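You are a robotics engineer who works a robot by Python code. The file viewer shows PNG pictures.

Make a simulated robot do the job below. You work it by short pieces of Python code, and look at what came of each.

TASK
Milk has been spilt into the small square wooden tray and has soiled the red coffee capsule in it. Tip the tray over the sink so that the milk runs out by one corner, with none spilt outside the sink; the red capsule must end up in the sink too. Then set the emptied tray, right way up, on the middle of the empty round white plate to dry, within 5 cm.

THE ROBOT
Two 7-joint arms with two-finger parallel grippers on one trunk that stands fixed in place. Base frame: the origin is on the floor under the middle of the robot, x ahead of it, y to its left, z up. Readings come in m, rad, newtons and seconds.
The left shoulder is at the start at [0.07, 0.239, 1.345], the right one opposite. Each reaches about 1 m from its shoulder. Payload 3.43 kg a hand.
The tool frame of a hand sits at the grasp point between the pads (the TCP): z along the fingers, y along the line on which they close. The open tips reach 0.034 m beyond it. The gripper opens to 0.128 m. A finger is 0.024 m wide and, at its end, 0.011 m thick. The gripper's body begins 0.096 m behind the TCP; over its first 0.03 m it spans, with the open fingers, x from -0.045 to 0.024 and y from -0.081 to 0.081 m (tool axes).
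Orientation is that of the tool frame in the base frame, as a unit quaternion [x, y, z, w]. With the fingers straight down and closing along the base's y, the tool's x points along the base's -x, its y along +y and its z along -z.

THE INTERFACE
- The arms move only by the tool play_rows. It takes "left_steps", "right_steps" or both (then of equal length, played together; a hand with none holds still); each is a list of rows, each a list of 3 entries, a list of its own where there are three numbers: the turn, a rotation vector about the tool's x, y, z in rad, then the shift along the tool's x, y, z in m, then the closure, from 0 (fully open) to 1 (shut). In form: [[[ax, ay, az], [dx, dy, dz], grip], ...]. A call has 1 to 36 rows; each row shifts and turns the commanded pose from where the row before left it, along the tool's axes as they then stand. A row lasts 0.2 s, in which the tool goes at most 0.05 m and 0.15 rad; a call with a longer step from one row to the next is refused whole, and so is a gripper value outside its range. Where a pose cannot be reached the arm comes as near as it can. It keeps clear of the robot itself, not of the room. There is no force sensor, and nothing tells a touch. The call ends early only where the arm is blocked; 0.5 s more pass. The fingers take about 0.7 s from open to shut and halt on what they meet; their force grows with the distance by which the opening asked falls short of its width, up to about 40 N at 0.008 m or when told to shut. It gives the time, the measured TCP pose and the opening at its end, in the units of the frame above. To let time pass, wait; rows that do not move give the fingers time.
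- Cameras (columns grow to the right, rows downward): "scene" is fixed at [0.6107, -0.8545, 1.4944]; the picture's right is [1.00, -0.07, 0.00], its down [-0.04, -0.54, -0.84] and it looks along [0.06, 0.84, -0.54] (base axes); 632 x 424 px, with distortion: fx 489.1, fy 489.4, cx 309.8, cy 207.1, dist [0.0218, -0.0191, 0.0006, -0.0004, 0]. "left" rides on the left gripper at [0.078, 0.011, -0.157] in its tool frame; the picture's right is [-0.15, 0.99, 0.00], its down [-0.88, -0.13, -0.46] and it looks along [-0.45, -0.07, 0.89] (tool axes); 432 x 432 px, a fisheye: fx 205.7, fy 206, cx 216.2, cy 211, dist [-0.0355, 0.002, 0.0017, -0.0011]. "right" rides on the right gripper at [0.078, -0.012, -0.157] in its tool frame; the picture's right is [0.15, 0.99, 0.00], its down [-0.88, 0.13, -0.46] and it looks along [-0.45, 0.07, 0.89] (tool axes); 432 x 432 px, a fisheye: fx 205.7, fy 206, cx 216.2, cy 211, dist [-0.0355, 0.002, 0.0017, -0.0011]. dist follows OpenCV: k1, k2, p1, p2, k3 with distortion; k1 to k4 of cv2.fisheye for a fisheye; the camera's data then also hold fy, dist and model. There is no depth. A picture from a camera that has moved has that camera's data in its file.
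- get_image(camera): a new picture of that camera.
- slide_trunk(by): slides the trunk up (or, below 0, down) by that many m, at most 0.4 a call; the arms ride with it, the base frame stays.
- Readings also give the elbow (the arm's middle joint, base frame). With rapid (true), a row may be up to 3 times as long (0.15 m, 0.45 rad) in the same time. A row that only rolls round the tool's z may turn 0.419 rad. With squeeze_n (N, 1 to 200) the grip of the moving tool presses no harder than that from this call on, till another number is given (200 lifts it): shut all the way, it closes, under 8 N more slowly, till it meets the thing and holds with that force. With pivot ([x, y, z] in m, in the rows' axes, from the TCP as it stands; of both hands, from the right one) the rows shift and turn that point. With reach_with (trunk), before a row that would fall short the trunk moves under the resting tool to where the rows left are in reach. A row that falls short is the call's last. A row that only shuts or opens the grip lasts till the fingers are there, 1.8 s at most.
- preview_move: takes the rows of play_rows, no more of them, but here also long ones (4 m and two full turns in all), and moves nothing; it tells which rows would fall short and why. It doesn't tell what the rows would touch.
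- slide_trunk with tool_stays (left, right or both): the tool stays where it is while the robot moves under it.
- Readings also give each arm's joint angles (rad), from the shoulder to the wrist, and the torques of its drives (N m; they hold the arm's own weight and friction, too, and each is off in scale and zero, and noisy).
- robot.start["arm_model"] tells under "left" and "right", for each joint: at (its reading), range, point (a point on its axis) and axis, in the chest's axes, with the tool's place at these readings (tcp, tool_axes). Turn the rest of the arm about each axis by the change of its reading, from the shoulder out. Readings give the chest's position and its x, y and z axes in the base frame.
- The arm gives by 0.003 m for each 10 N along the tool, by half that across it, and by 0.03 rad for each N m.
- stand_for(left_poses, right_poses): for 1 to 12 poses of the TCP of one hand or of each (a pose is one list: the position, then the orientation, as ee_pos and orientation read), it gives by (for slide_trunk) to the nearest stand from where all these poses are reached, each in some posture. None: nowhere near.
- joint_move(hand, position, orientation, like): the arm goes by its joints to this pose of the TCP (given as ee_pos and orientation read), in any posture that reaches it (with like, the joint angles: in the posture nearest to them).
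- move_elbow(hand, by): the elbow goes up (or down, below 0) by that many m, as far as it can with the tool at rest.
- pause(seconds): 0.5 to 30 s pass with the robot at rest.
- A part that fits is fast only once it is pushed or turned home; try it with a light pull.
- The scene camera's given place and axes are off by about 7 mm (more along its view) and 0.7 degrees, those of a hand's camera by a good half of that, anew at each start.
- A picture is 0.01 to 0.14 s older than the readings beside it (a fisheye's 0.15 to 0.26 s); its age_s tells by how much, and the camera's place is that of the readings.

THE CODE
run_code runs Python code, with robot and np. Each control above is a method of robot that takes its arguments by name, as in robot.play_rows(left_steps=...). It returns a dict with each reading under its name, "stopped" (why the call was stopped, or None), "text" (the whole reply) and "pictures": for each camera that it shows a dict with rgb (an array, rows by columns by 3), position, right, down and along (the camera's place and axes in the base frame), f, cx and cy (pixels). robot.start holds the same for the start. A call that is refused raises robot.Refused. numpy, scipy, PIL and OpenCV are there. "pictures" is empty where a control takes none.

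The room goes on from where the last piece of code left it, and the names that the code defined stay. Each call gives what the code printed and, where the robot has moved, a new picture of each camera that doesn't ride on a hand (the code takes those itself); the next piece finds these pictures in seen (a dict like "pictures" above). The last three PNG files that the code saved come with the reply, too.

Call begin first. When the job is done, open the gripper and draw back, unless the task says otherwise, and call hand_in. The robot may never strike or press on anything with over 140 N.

Request:
begin()

```text
The code runs in /workdir/runs/start0.
t: 0.0
left_ee_pos: [0.639, 0.2162, 1.1987]
left_orientation: [0.001, 1.0, 0.001, -0.002]
left_gripper_width: 0.1281
left_joint angles: [1.681, 0.665, -1.487, 1.649, -1.475, 1.712, -2.147]
left_joint torques: [32.03, 0.01, 8.86, -0.68, -0.23, 0.1, -0.08]
left_elbow: [0.423, 0.4772, 1.3895]
right_ee_pos: [0.5358, -0.2748, 1.1872]
right_orientation: [0.0, 1.0, 0.0, -0.002]
right_gripper_width: 0.1279
right_joint angles: [1.59, 0.913, -1.365, 2.021, -1.464, 1.763, -2.019]
right_joint torques: [23.69, -0.6, 9.34, -0.02, -0.1, 0.23, -0.04]
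right_elbow: [0.3566, -0.5607, 1.3573]
trunk travel left (down, up): [-0.825, 0.115]
chest position: [0.0053, -0.0011, 1.3439]
chest axes: [[1.0, 0.0, -0.0043], [0.0, 1.0, 0.0003], [0.0043, -0.0003, 1.0]]
at 0 s; pictures: scene
```

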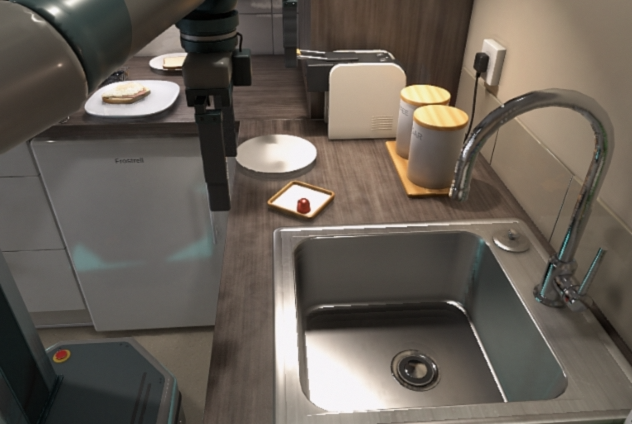

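```python
from PIL import Image
import cv2
print(robot.start.keys())
print(robot.start['arm_model'])
def save(p,name,s=2):
    im=Image.fromarray(p['rgb']); im=im.resize((im.width*s,im.height*s),Image.LANCZOS); im.save(name)
L=robot.get_image(camera='left'); R=robot.get_image(camera='right')
print(L['text'])
for k,v in L['pictures']['left'].items():
    if k!='rgb': print(k,v)
save(L['pictures']['left'],'l.png');save(R['pictures']['right'],'r.png')
S=robot.get_image(camera='scene');save(S['pictures']['scene'],'s.png')
for k,v in S['pictures']['scene'].items():
    if k!='rgb': print(k,v)
```

```text
dict_keys(['stopped', 'text', 't', 'left_ee_pos', 'left_orientation', 'left_gripper_width', 'left_joint angles', 'left_joint torques', 'left_elbow', 'right_ee_pos', 'right_orientation', 'right_gripper_width', 'right_joint angles', 'right_joint torques', 'right_elbow', 'trunk travel left (down, up)', 'chest position', 'chest axes', 'pictures', 'arm_model'])
{'left': {'at': [1.68093, 0.66497, -1.48789, 1.64916, -1.47463, 1.71217, -2.14728], 'range': [[-1.15192, 2.96706], [-0.40143, 2.56563], [-2.56563, 2.56563], [0.03491, 2.51327], [-2.86234, 2.86234], [-2.00713, 2.00713], [-3.00197, 3.00197]], 'point': [[0.0642, 0.1637, 0.0006], [0.0642, 0.2399, 0.0006], [0.1647, 0.3192, 0.0121], [0.4187, 0.4787, 0.0439], [0.5037, 0.4074, 0.0629], [0.627, 0.2174, 0.0961], [0.6274, 0.2174, 0.0411]], 'axis': [[0.0, -1.0, 0.0003], [-0.1141, 0.0003, 0.9935], [-0.7817, -0.6171, -0.0896], [0.1645, -0.0655, -0.9842], [-0.5385, 0.83, -0.1453], [0.8384, 0.545, 0.0063], [-0.0076, 0.0003, 1.0]], 'slides': [False, False, False, False, False, False, False], 'tcp': [0.6288, 0.2173, -0.1399], 'tool_axes': [[-1.0, 0.0, -0.0076], [0.0, 1.0, -0.0003], [0.0076, -0.0003, -1.0]]}, 'right': {'at': [1.59052, 0.91193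, -1.3652, 2.02144, -1.46485, 1.76278, -2.02022], 'range': [[-1.15192, 2.96706], [-0.40143, 2.56563], [-2.56563, 2.56563], [0.03491, 2.51327], [-2.86234, 2.86234], [-2.00713, 2.00713], [-3.00197, 3.00197]], 'point': [[0.0642, -0.1628, 0.0007], [0.0642, -0.239, 0.0007], [0.1429, -0.3406, 0.0026], [0.3515, -0.5582, 0.0144], [0.4262, -0.4777, 0.0389], [0.5237, -0.2754, 0.0832], [0.5241, -0.2754, 0.0282]], 'axis': [[0.0, -1.0, 0.0003], [0.024, -0.0003, -0.9997], [0.612, -0.7907, 0.015], [-0.1849, -0.1246, 0.9748], [0.4256, 0.8839, 0.1938], [-0.9004, 0.4351, -0.0068], [0.0074, -0.0002, -1.0]], 'slides': [False, False, False, False, False, False, False], 'tcp': [0.5254, -0.2754, -0.1528], 'tool_axes': [[-1.0, 0.0007, -0.0074], [0.0007, 1.0, -0.0002], [0.0074, -0.0002, -1.0]]}}
taken
position [0.5616 0.2264 1.355 ]
right [1.496e-01 9.887e-01 4.000e-04]
down [ 0.8811 -0.1335  0.4537]
along [ 0.4486 -0.0675 -0.8912]
f 205.7
cx 216.2
cy 211.0
fy 206.0
dist [-0.0355  0.002   0.0017 -0.0011]
model fisheye
age_s 0.199
position [ 0.6107 -0.8545  1.4944]
right [ 0.9978 -0.0662  0.    ]
down [-0.036  -0.5436 -0.8386]
along [ 0.0555  0.8368 -0.5447]
f 489.1
cx 309.8
cy 207.1
fy 489.4
dist [ 0.0218 -0.0191  0.0006 -0.0004  0.    ]
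model radial
age_s 0.112
at 0 s; pictures: l.png, r.png, s.png
```

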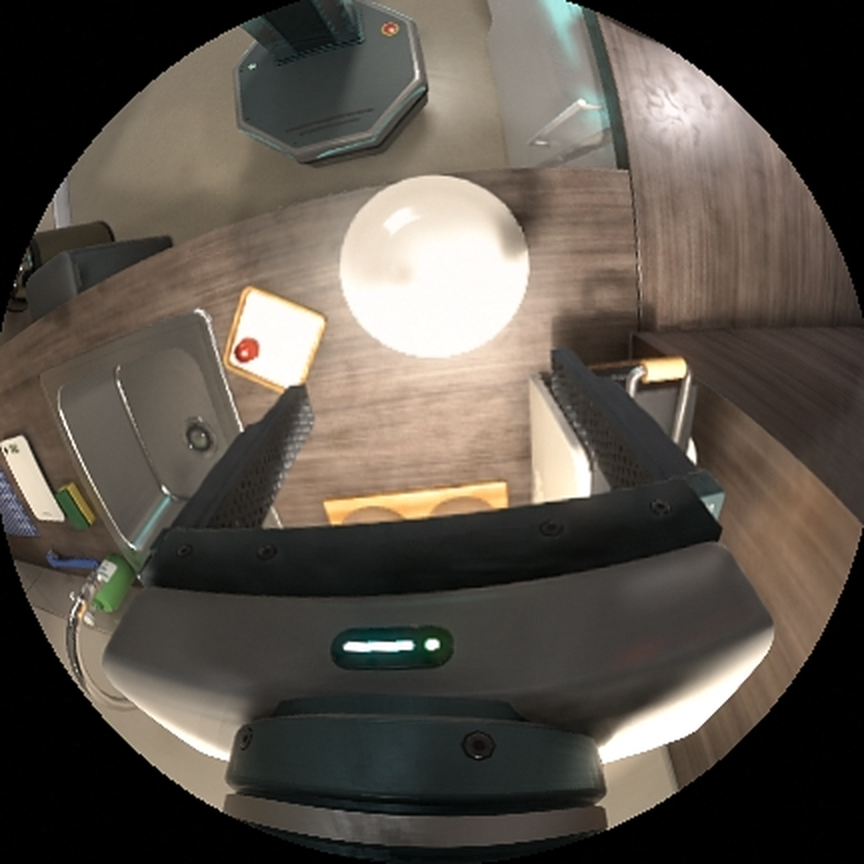

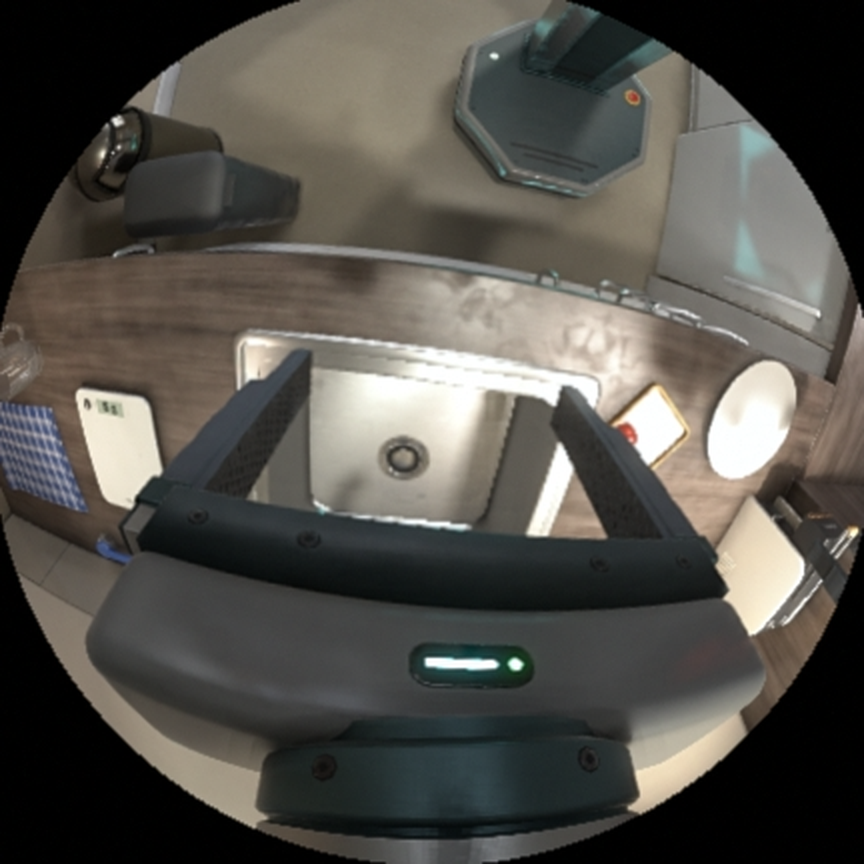

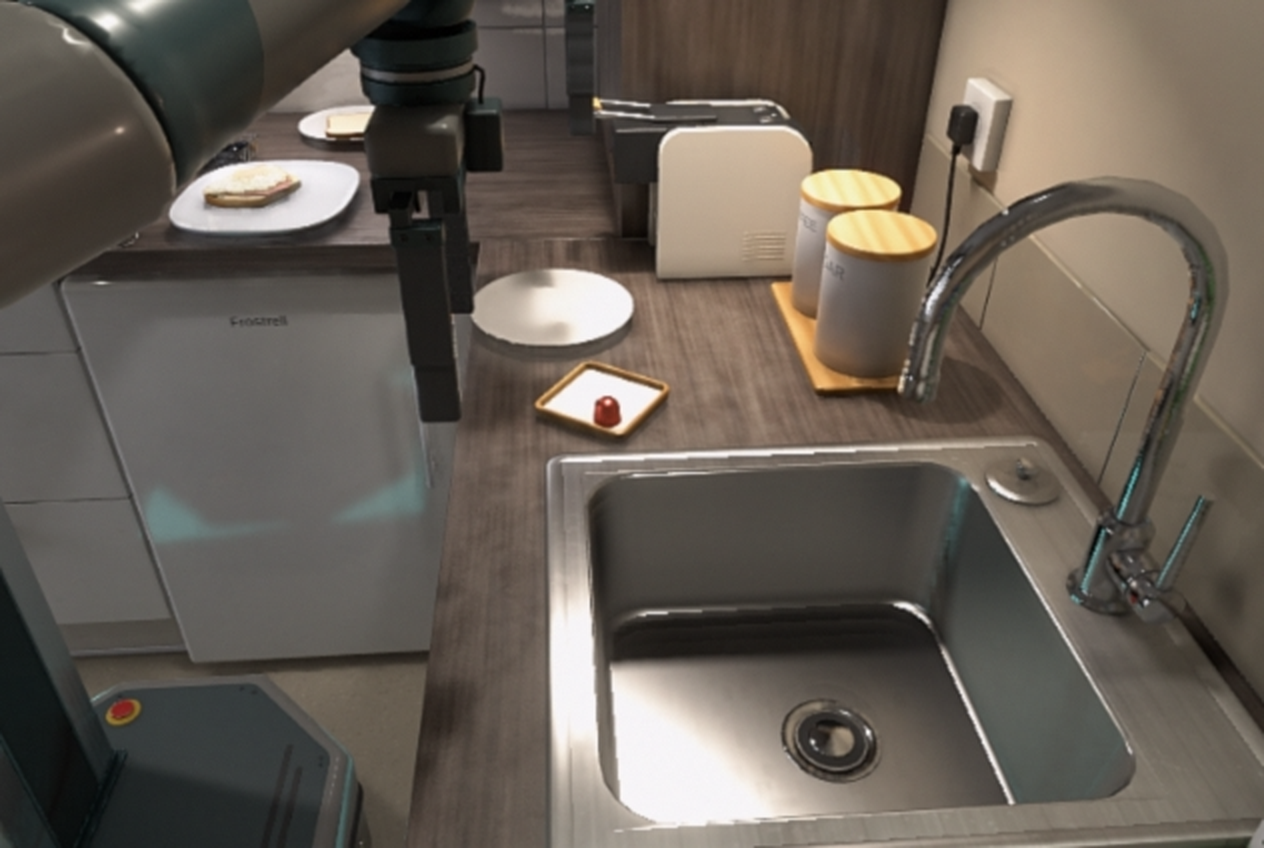

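```python
from scipy.spatial.transform import Rotation as Rot
def K(p): return np.array([[p['f'],0,p['cx']],[0,p['fy'],p['cy']],[0,0,1.]])
def Rc(p):
    M=np.array([p['right'],p['down'],p['along']],float).T
    U,_,V=np.linalg.svd(M); return U@V
def ray(p,uv):
    a=np.array([[uv]],float)
    if p['model']=='fisheye':
        x=(uv[0]-p['cx'])/p['f']; y=(uv[1]-p['cy'])/p['fy']; td=np.hypot(x,y); k=p['dist']; t=td
        for _ in range(30):
            t=td/(1+k[0]*t**2+k[1]*t**4+k[2]*t**6+k[3]*t**8)
        d=np.array([x/td*np.sin(t),y/td*np.sin(t),np.cos(t)])
    else:
        u=cv2.undistortPoints(a,K(p),np.array(p['dist'],float))[0,0]; d=np.array([u[0],u[1],1.])
    d=Rc(p)@d; return np.array(p['position'],float),d/np.linalg.norm(d)
def proj(p,P):
    P=np.atleast_2d(P); Q=(P-np.array(p['position']))@Rc(p)
    if p['model']=='fisheye':
        r=np.hypot(Q[:,0],Q[:,1]); t=np.arctan2(r,Q[:,2]); k=p['dist']
        td=t*(1+k[0]*t**2+k[1]*t**4+k[2]*t**6+k[3]*t**8)
        return np.c_[p['cx']+p['f']*td*Q[:,0]/r,p['cy']+p['fy']*td*Q[:,1]/r]
    return cv2.projectPoints(Q,np.zeros(3),np.zeros(3),K(p),np.array(p['dist'],float))[0][:,0]
def onz(p,uv,z):
    o,d=ray(p,uv); return o+d*(z-o[2])/d[2]
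def tri(obs):
    A=np.zeros((3,3));b=np.zeros(3);rs=[]
    for p,uv in obs:
        o,d=ray(p,uv);M=np.eye(3)-np.outer(d,d);A+=M;b+=M@o;rs.append((o,M))
    X=np.linalg.solve(A,b); return X,[round(float(np.linalg.norm(M@(X-o))),4) for o,M in rs]
from PIL import ImageDraw
def crop(p,box,name,s=8,pts=None,grid=10):
    x0,y0,x1,y1=box
    im=Image.fromarray(p['rgb']).crop(box).resize(((x1-x0)*s,(y1-y0)*s),Image.BICUBIC)
    d=ImageDraw.Draw(im)
    if grid:
      for x in range((x0//grid+1)*grid,x1,grid):
        X=(x-x0+.5)*s; d.line([X,0,X,8],fill=(0,255,0)); d.text((X+2,8),str(x),fill=(0,255,0))
      for y in range((y0//grid+1)*grid,y1,grid):
        Y=(y-y0+.5)*s; d.line([0,Y,8,Y],fill=(0,255,0)); d.text((10,Y-4),str(y),fill=(0,255,0))
    if pts is not None:
        for u,v in pts:
            X=(u-x0+.5)*s;Y=(v-y0+.5)*s; d.line([X-5,Y,X+5,Y],fill=(0,0,255)); d.line([X,Y-5,X,Y+5],fill=(0,0,255))
    im.save(name)
l0=L['pictures']['left'];r0=R['pictures']['right'];s0=S['pictures']['scene']
crop(l0,(100,130,180,210),'l.png',10);crop(r0,(290,175,370,255),'r.png',10);crop(s0,(255,165,345,235),'s.png',10)
```

```text
at 0 s; pictures: l.png, r.png, s.png
```

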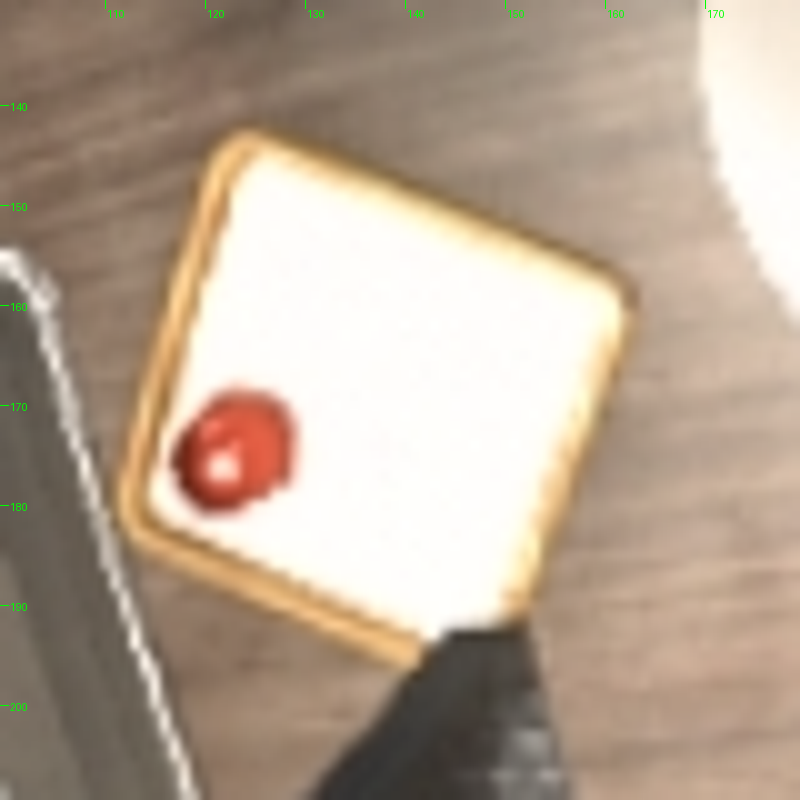

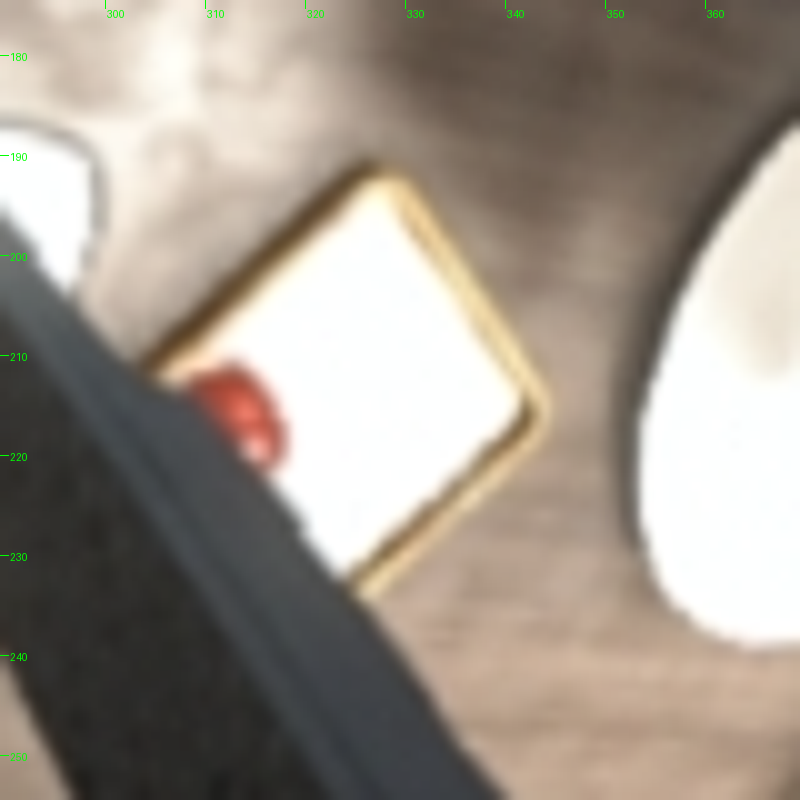

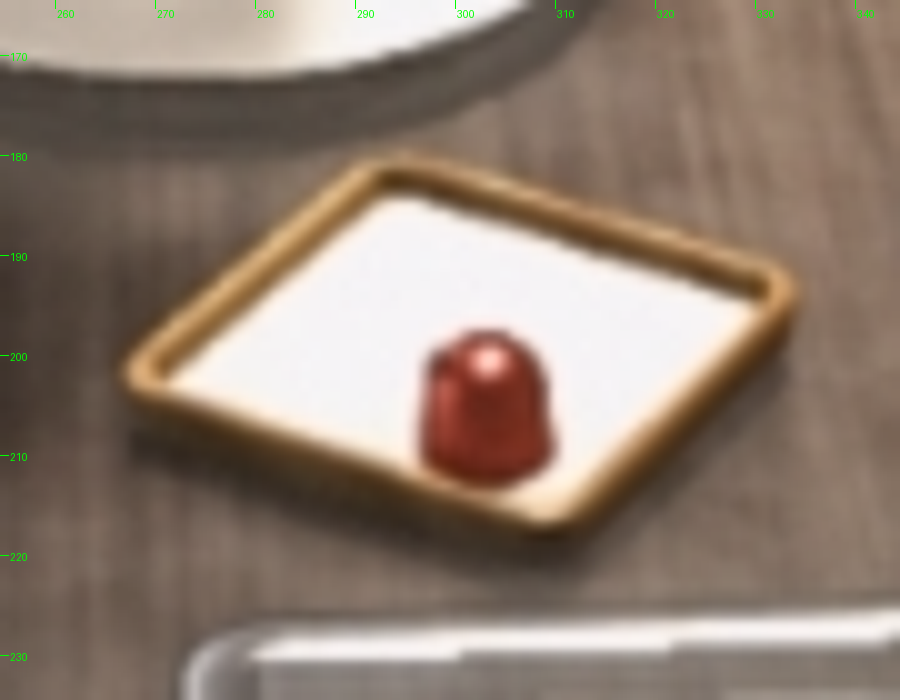

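```python
A=tri([(s0,(267.8,201.5)),(l0,(123,143.3)),(r0,(328,192))]);print(A)
B=tri([(s0,(293,180.8)),(l0,(162.3,158.5)),(r0,(344,216))]);print(B)
D=tri([(s0,(309.5,217)),(l0,(112,182))]);print(D)
print('caps',tri([(s0,(303.2,199.5)),(l0,(121,177)),(r0,(315.5,219.5))]))
z=(A[0][2]+B[0][2]+D[0][2])/3
for n,uv in dict(A=(267.8,201.5),B=(293,180.8),C=(333.5,193.5),D=(309.5,217)).items(): print(n,onz(s0,uv,z))
for uv in [(123,143.3),(162.3,158.5),(112,182)]: print(onz(l0,uv,z))
print('plate')
for uv in [(170,133),(264.5,133),(217,87.5),(217,178.5)]: print(onz(l0,uv,z))
for uv in [(236,155),(317,152),(276,134),(276,172)]: print(onz(s0,uv,z))
print('sink')
for uv in [(296,240),(480,230),(570,385),(310,412),(274,229),(520,219)]: print(onz(s0,uv,z-0.012))
print('drain',tri([(s0,(415,370)),(l0,(99,217.5)),(r0,(202,228.5))]))
print('spout',tri([(s0,(458,197)),(l0,(50,290))]))
```

```text
(array([0.5793075 , 0.01323306, 0.93519331]), [0.0102, 0.0044, 0.0115])
(array([0.63473148, 0.09611782, 0.93497648]), [0.0108, 0.0044, 0.0119])
(array([ 0.66192242, -0.03653419,  0.9374579 ]), [0.0025, 0.0025])
caps (array([ 0.65147768, -0.00563748,  0.94944211]), [0.01, 0.0039, 0.0105])
A [0.57965761 0.03125121 0.93587589]
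B [0.6366024  0.11601347 0.93587589]
C [0.72301946 0.05453961 0.93587589]
D [ 0.66456006 -0.03335647  0.93587589]
[0.57858119 0.01844713 0.93587589]
[0.63235592 0.10045586 0.93587589]
[ 0.65974298 -0.03739377  0.93587589]
plate
[0.58206175 0.12809421 0.93587589]
[0.6106703  0.31904466 0.93587589]
[0.50498845 0.23672194 0.93587589]
[0.69598675 0.20796626 0.93587589]
[0.49900147 0.25464614 0.93587589]
[0.70279586 0.257999   0.93587589]
[0.60001422 0.37365287 0.93587589]
[0.59819756 0.1601097  0.93587589]
sink
[ 0.63437204 -0.09319408  0.92387589]
[ 1.00192935 -0.08401236  0.92387589]
[ 0.99466999 -0.44698977  0.92387589]
[ 0.63682467 -0.46537256  0.92387589]
[ 0.59196794 -0.05366556  0.92387589]
[ 1.09767784 -0.05138036  0.92387589]
drain (array([ 0.83671432, -0.27691758,  0.74580044]), [0.0088, 0.0081, 0.0049])
spout (array([ 0.85780401, -0.2721918 ,  1.11838343]), [0.0069, 0.0069])
at 0 s; pictures: none, as the robot has not moved
```

```python
st=dict(robot.start)
grip={'left':0.0,'right':0.0}
def upd(r):
    for k,v in r.items():
        if k not in('pictures','text'): st[k]=v
    if r.get('stopped'): print('STOPPED',r['stopped'])
    return r
def pose(h): return np.array(st[h+'_ee_pos'],float),Rot.from_quat(st[h+'_orientation'])
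R0=Rot.from_quat([0,1,0,0])
def down(yaw): return Rot.from_euler('z',yaw,degrees=True)*R0
def rows_from(p,Rr,path,g):
    rows=[]
    for i,(q,Q) in enumerate(path):
        gi=g[i] if hasattr(g,'__len__') else g
        rows.append([(Rr.inv()*Q).as_rotvec().tolist(),Rr.inv().apply(q-p).tolist(),float(gi)]); p,Rr=q,Q
    return rows
def line(p,Rr,q,Q,v=0.03,w=0.1,n=None):
    rv=(Rr.inv()*Q).as_rotvec(); q=np.array(q,float)
    if n is None: n=int(max(2,np.ceil(1.6*max(np.linalg.norm(q-p)/v,np.linalg.norm(rv)/w))))
    s=(1-np.cos(np.pi*np.arange(1,n+1)/n))/2
    return [(p+(q-p)*a,Rr*Rot.from_rotvec(rv*a)) for a in s]
def play(h,rows,**kw):
    for i in range(0,len(rows),36):
        r=upd(robot.play_rows(**{h+'_steps':rows[i:i+36]},**kw))
        if r['stopped']: print(r['text']);break
    return r
def show(h):
    p,Rr=pose(h); print(h,'t',st['t'],'p',p.round(4),'z',Rr.apply([0,0,1]).round(4),'y',Rr.apply([0,1,0]).round(4),'w',st[h+'_gripper_width'],'q',st[h+'_joint angles'],'elb',st[h+'_elbow'])
def go(h,q,Q=None,v=0.03,w=0.1,n=None,**kw):
    p,Rr=pose(h)
    if Q is None:Q=Rr
    r=play(h,rows_from(p,Rr,line(p,Rr,q,Q,v,w,n),grip[h]),**kw); show(h); return r
def pic(c): return robot.get_image(camera=c)['pictures'][c]
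go('left',[0.55,0.16,1.13],down(0))
upd(robot.pause(seconds=0.5))
l1=pic('left');save(l1,'l.png')
```

```text
left t 2.8 p [0.5491 0.1593 1.1304] z [-0.004  0.002 -1.   ] y [0.002 1.    0.002] w 0.1281 q [1.58, 0.663, -1.515, 1.977, -1.543, 1.625, -1.826] elb [0.4305, 0.4782, 1.3504]
at 3 s; pictures: scene, l.png
```

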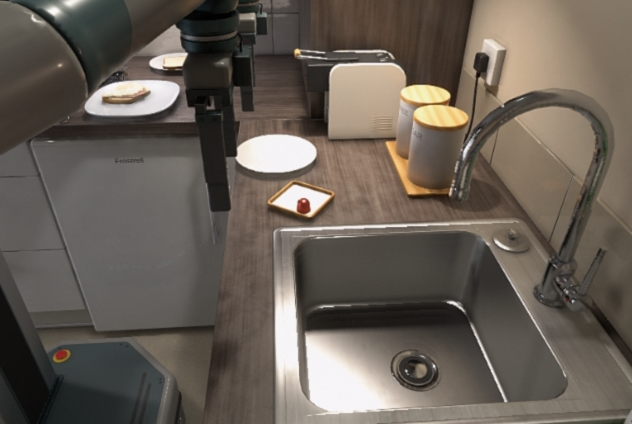

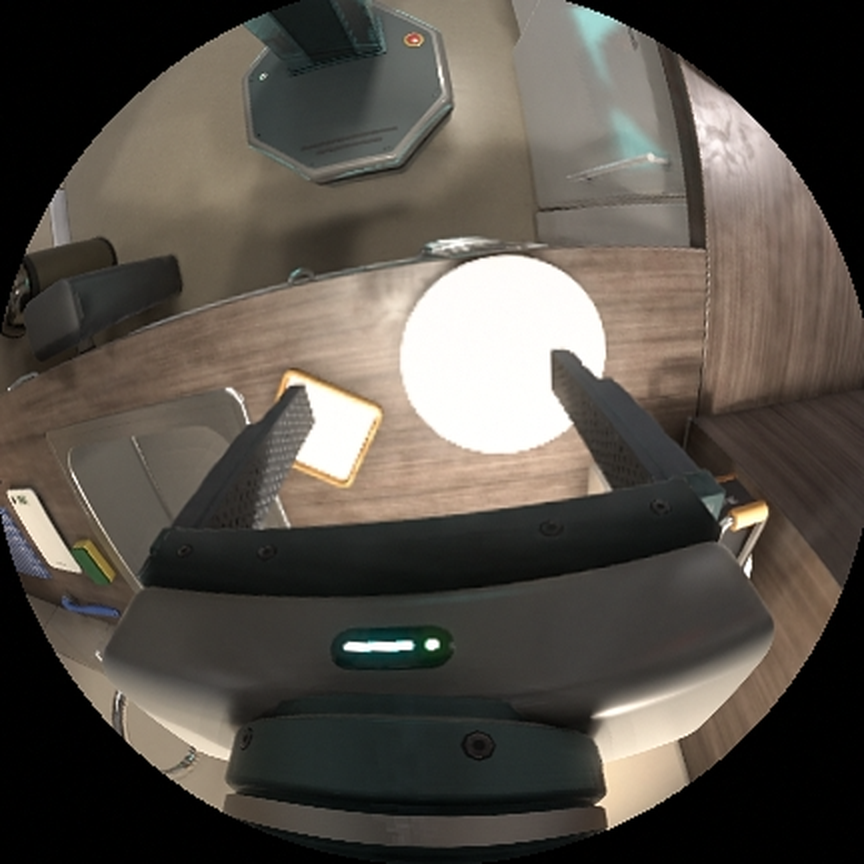

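```python
go('left',[0.42,0.42,1.20],down(0))
go('right',[0.61,0.0,1.12],down(-34))
upd(robot.pause(seconds=0.5))
r1=pic('right');save(r1,'r.png'); s1=pic('scene'); save(s1,'s.png')
```

```text
left t 7.4 p [0.4176 0.4236 1.1985] z [ 0.008 -0.002 -1.   ] y [ 0.     1.    -0.002] w 0.1281 q [1.646, 1.389, -1.377, 2.25, -1.398, 1.761, -2.262] elb [0.1763, 0.6546, 1.3656]
right t 12.1 p [ 0.6079 -0.0034  1.1214] z [ 1.9e-03 -6.0e-04 -1.0e+00] y [5.603e-01 8.283e-01 6.000e-04] w 0.1279 q [1.527, 0.271, -1.478, 1.606, -1.614, 1.651, -1.218] elb [0.4929, -0.321, 1.3341]
at 13 s; pictures: scene, r.png, s.png
```

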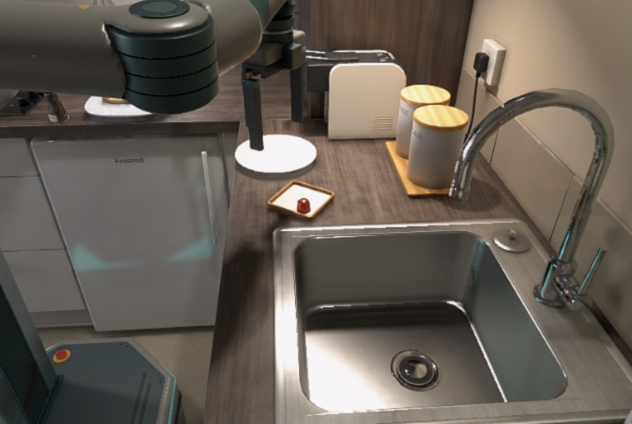

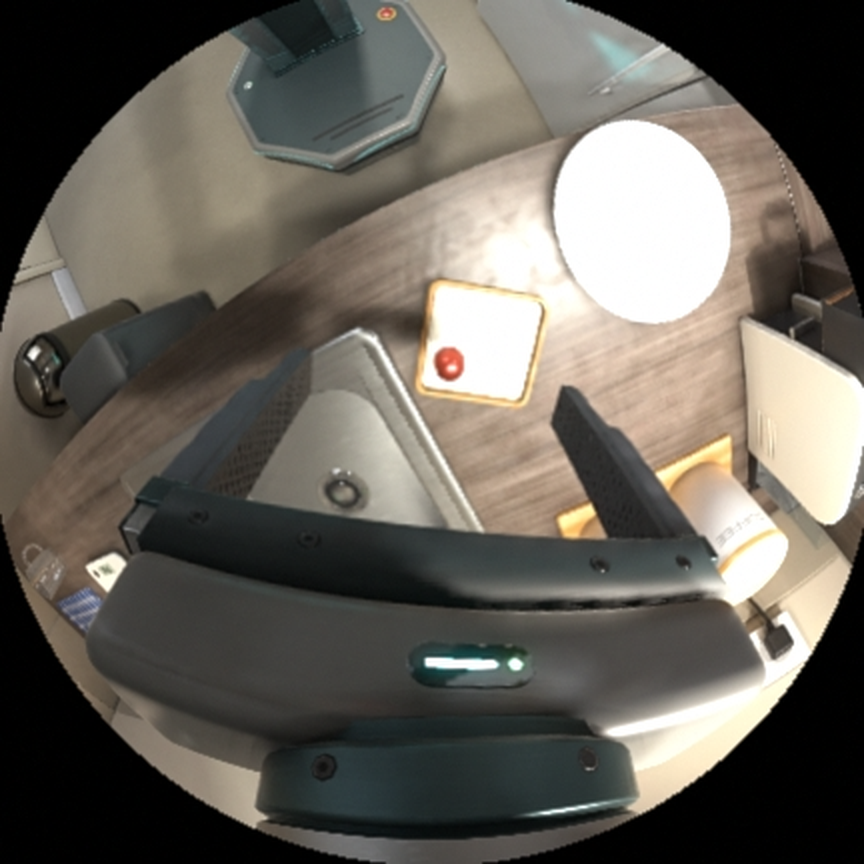

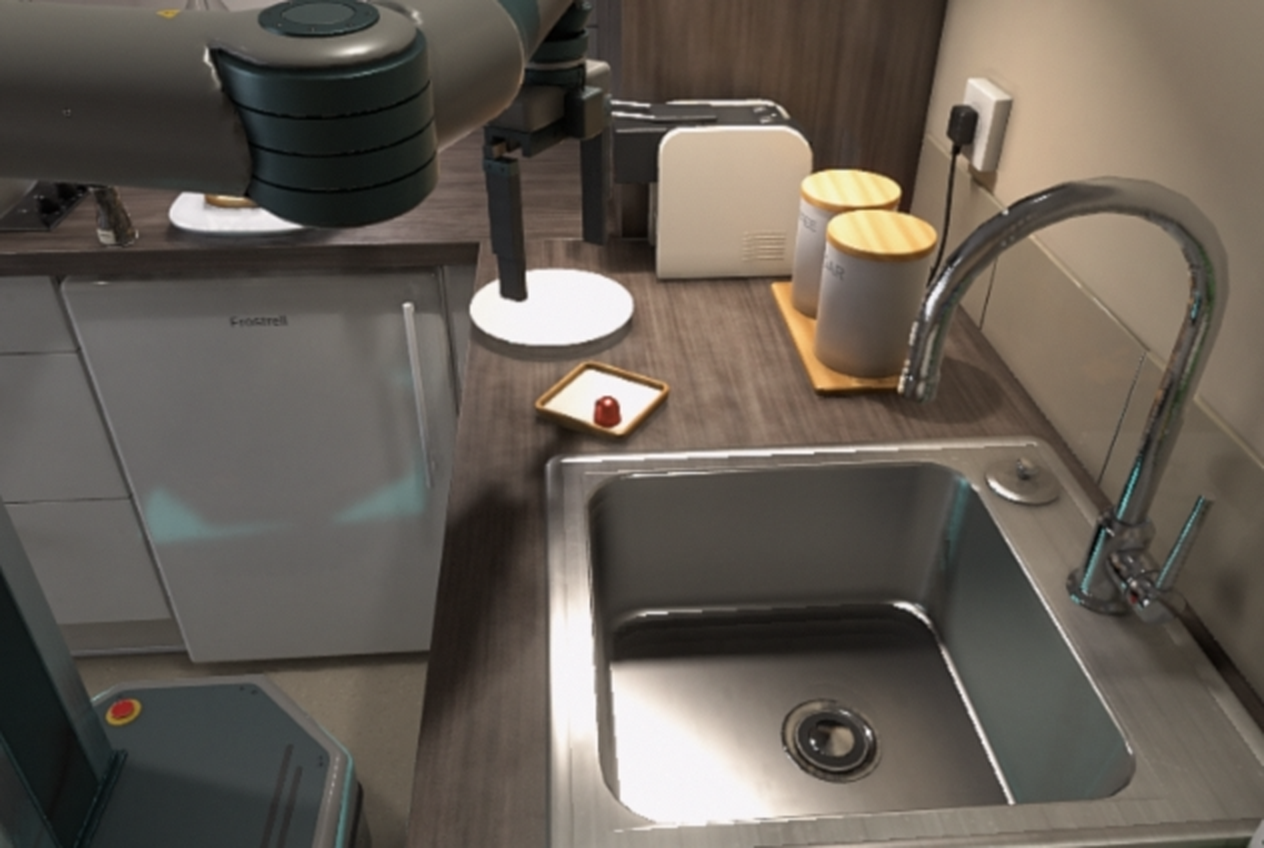

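```python
views=[r1]
for P in [[0.65,0.035,1.03],[0.70,0.0,1.03],[0.66,0.10,1.03]]:
    go('right',P,down(-34)); upd(robot.pause(seconds=0.5)); views.append(pic('right'))
Cn=np.array([0.649,0.035,0.935])
ims=[]
for i,v in enumerate(views):
    u,w=proj(v,Cn)[0].round().astype(int)
    crop(v,(u-60,w-60,u+60,w+60),f'v{i}.png',8)
```

```text
right t 14.4 p [0.6508 0.0365 1.0311] z [ 1.9e-03 -6.0e-04 -1.0e+00] y [5.603e-01 8.283e-01 6.000e-04] w 0.1279 q [1.419, 0.141, -1.548, 1.342, -1.721, 1.534, -1.347] elb [0.4944, -0.2647, 1.2843]
right t 16.1 p [0.701  0.0012 1.0284] z [ 6.0e-04  1.9e-03 -1.0e+00] y [0.5603 0.8283 0.0019] w 0.1279 q [1.428, 0.154, -1.543, 1.182, -1.707, 1.518, -1.52] elb [0.4946, -0.2717, 1.2888]
right t 18.2 p [0.6587 0.0983 1.0296] z [ 1.9e-03 -6.0e-04 -1.0e+00] y [5.603e-01 8.283e-01 6.000e-04] w 0.1279 q [1.426, -0.014, -1.553, 1.159, -1.716, 1.527, -1.374] elb [0.4939, -0.2025, 1.2875]
at 19 s; pictures: scene, v1.png, v2.png, v3.png
```

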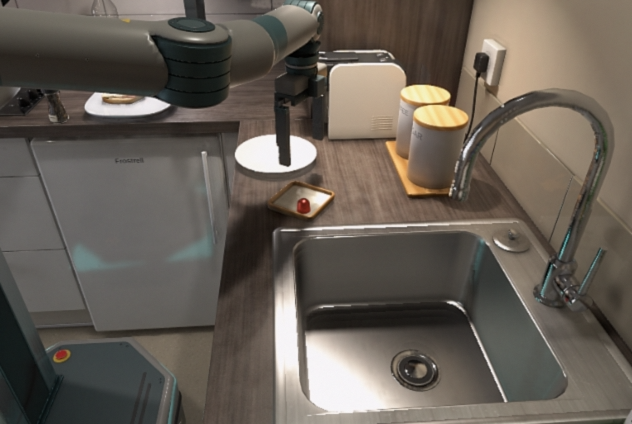

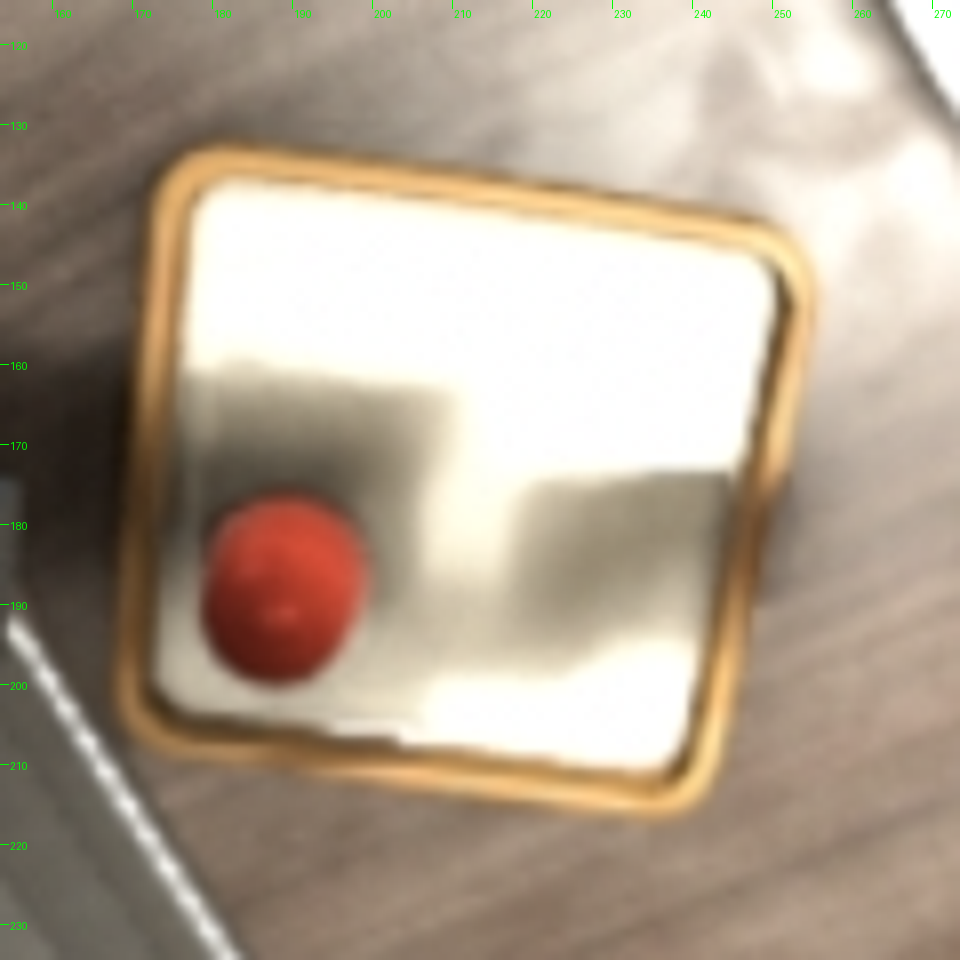

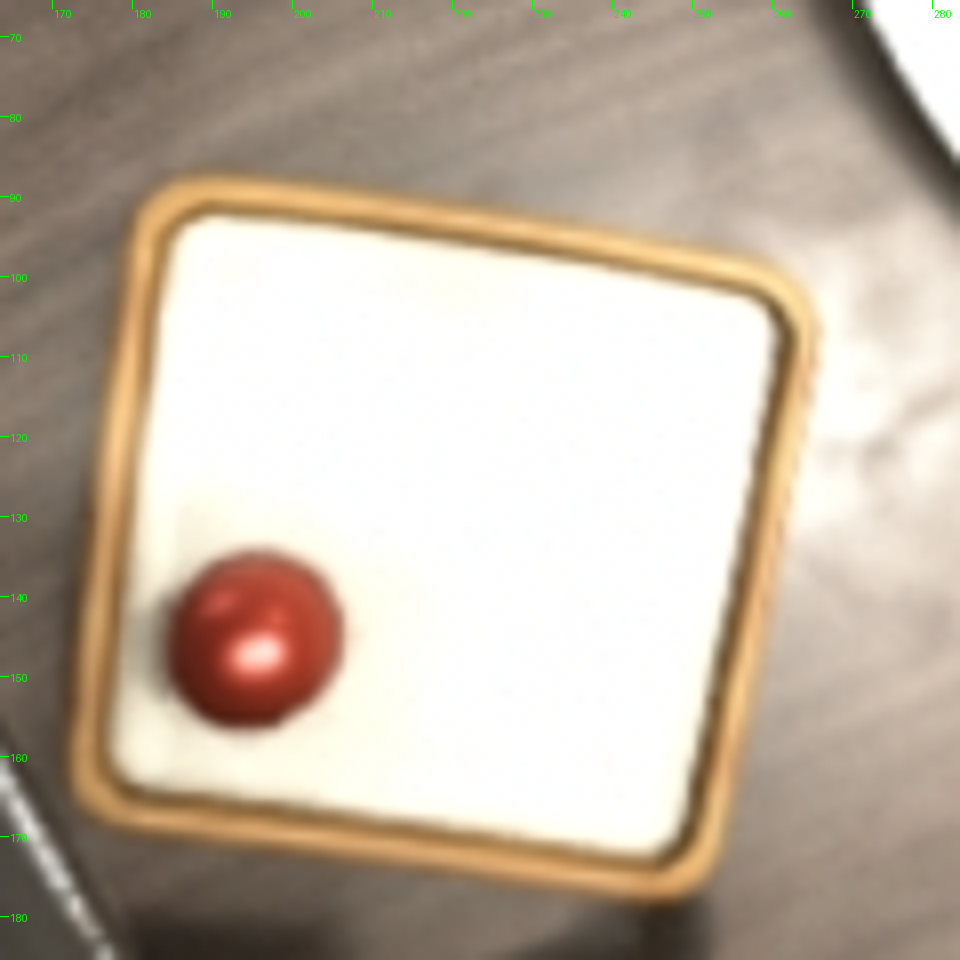

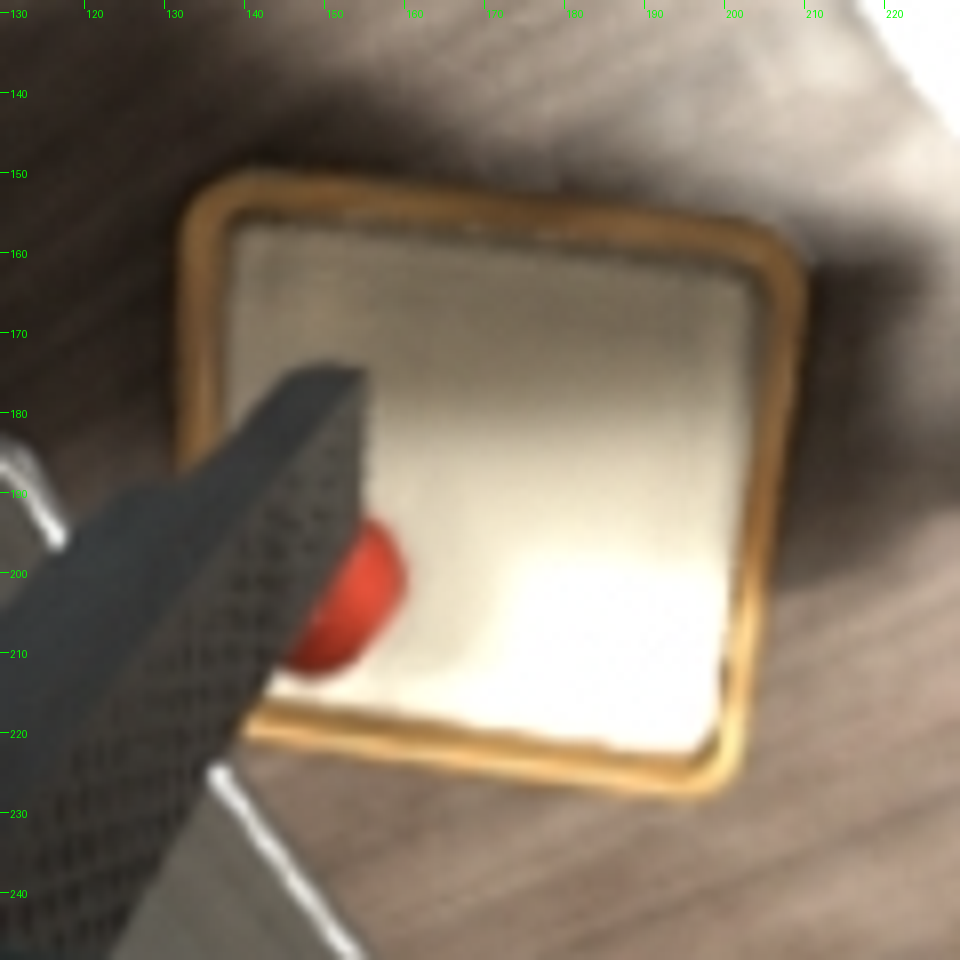

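```python
from scipy.optimize import least_squares
E={1:[[(260,144),(480,175),(720,213)],[(812,330),(768,550),(728,730)],[(620,817),(400,785),(210,760)],[(116,670),(133,430),(150,230)]],
2:[[(240,174),(480,205),(730,251)],[(817,370),(768,600),(725,820)],[(620,897),(380,860),(160,830)],[(71,750),(96,490),(130,250)]],
3:[[(280,170),(500,187),(720,213)],[(807,310),(780,520),(748,720)],[(650,797),(450,768),(270,743)],[(177,440),(178,280)]]}
obs=[]
for i,e in E.items():
    u,w=proj(views[i],Cn)[0].round().astype(int)
    for k,pts in enumerate(e):
        for X,Y in pts: obs.append((views[i],(u-60+X/8-.5,w-60+Y/8-.5),k))
def res(x):
    cx,cy,z,a,h1,h2=x; o=[]
    for p,uv,k in obs:
        P=onz(p,uv,z); an=a+np.pi/2*(1-k); o.append((P[0]-cx)*np.cos(an)+(P[1]-cy)*np.sin(an)-(h1 if k%2 else h2))
    return o
f=least_squares(res,[0.65,0.035,0.935,0.98,0.05,0.05]);print(f.x,np.degrees(f.x[3]),np.std(f.fun))
p,Rr=pose('right')
tips=[p+Rr.apply([x,y,0.034]) for x in(-.012,.012) for y in(-.075,-.064,.064,.075)]
crop(views[3],(130,160,310,240),'a.png',7,proj(views[3],np.array(tips)))
print(proj(views[3],np.array(tips)))
save(views[3],'r.png')
```

```text
[0.65393171 0.0249755  0.91771381 0.97418094 0.05563359 0.05623052] 55.81645610958535 0.0006488516764174311
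[[143.25858382 194.79174427]
 [153.03114655 196.02444132]
 [272.77697767 212.07363933]
 [281.98734323 213.38018922]
 [143.52855432 173.05408432]
 [153.71441369 174.11711253]
 [278.61271466 191.58850244]
 [288.09209878 193.25121877]]
at 19 s; pictures: a.png, r.png
```

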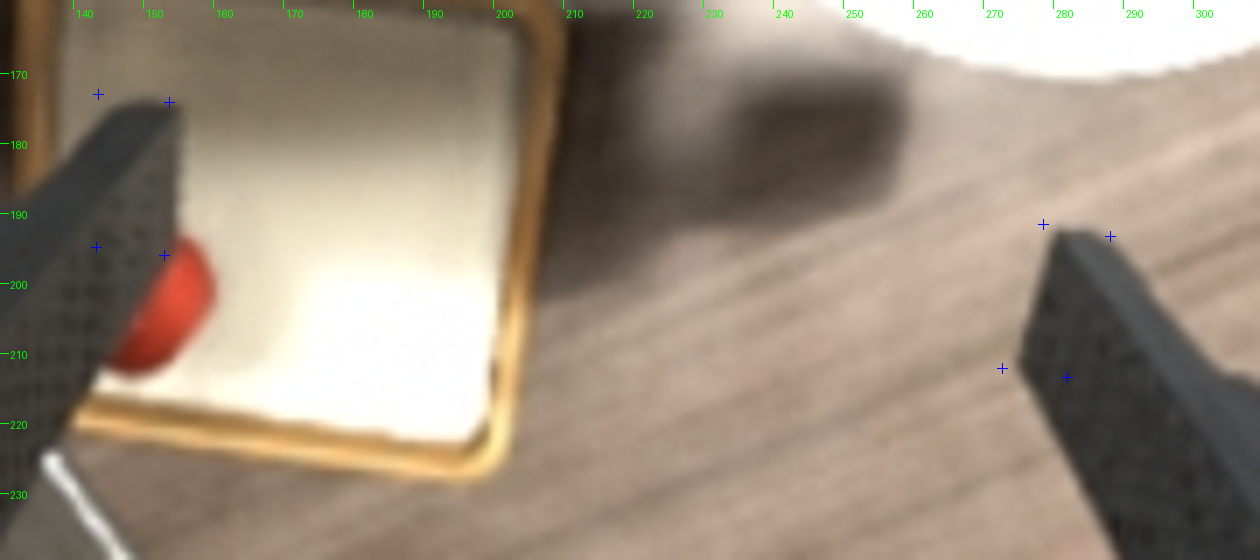

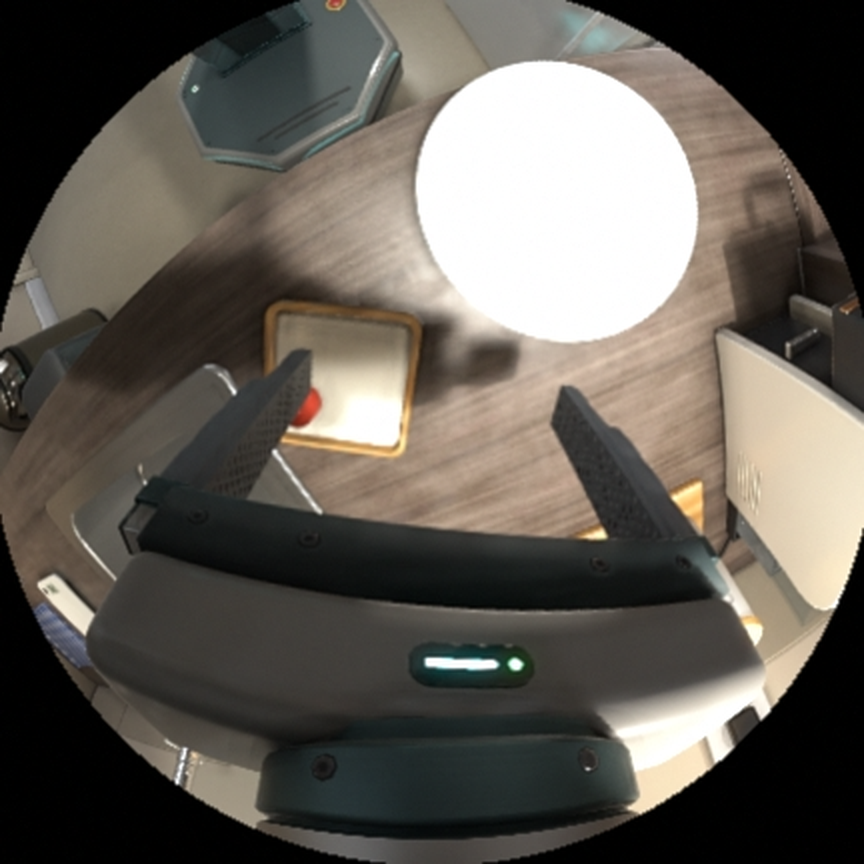

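```python
def tilt(yaw,ax,deg): return down(yaw)*Rot.from_euler(ax,deg,degrees=True)
go('right',[0.56,-0.02,1.04],down(-34)); upd(robot.pause(seconds=0.5)); views.append(pic('right'))
go('right',[0.62,0.02,1.04],down(30)); upd(robot.pause(seconds=0.5)); views.append(pic('right'))
Q=Rot.from_euler('z',30,degrees=True)*Rot.from_euler('y',-50,degrees=True)*R0
print(Q.apply([0,0,1]),Q.apply([1,0,0]))
go('right',[0.56,-0.03,1.0],Q); upd(robot.pause(seconds=0.5)); views.append(pic('right'))
Cn2=np.array([0.654,0.027,0.92])
for i in (4,5,6):
    u,w=proj(views[i],Cn2)[0].round().astype(int)
    crop(views[i],(u-60,w-60,u+60,w+60),f'v{i}.png',8)
```

```text
right t 20.8 p [ 0.56   -0.0201  1.0409] z [-0.0038  0.0012 -1.    ] y [ 0.5587  0.8293 -0.0012] w 0.1279 q [1.41, 0.339, -1.539, 1.777, -1.724, 1.578, -1.112] elb [0.4798, -0.3497, 1.2812]
right t 25.2 p [0.6188 0.0197 1.0407] z [-9.0e-04 -4.4e-03 -1.0e+00] y [-0.5003  0.8659 -0.0033] w 0.1279 q [1.454, 0.208, -1.583, 1.501, -1.684, 1.527, -2.372] elb [0.4931, -0.2955, 1.2961]
[ 0.66341395  0.38302222 -0.64278761] [-0.5566704  -0.3213938  -0.76604444]
right t 29.2 p [ 0.5628 -0.0277  1.0007] z [ 0.6474  0.384  -0.6584] y [-0.5052  0.863   0.0065] w 0.1279 q [0.737, 0.559, -1.189, 2.224, -2.862, 1.304, -2.253] elb [0.3349, -0.4398, 1.0793]
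at 30 s; pictures: scene, v4.png, v5.png, v6.png
```

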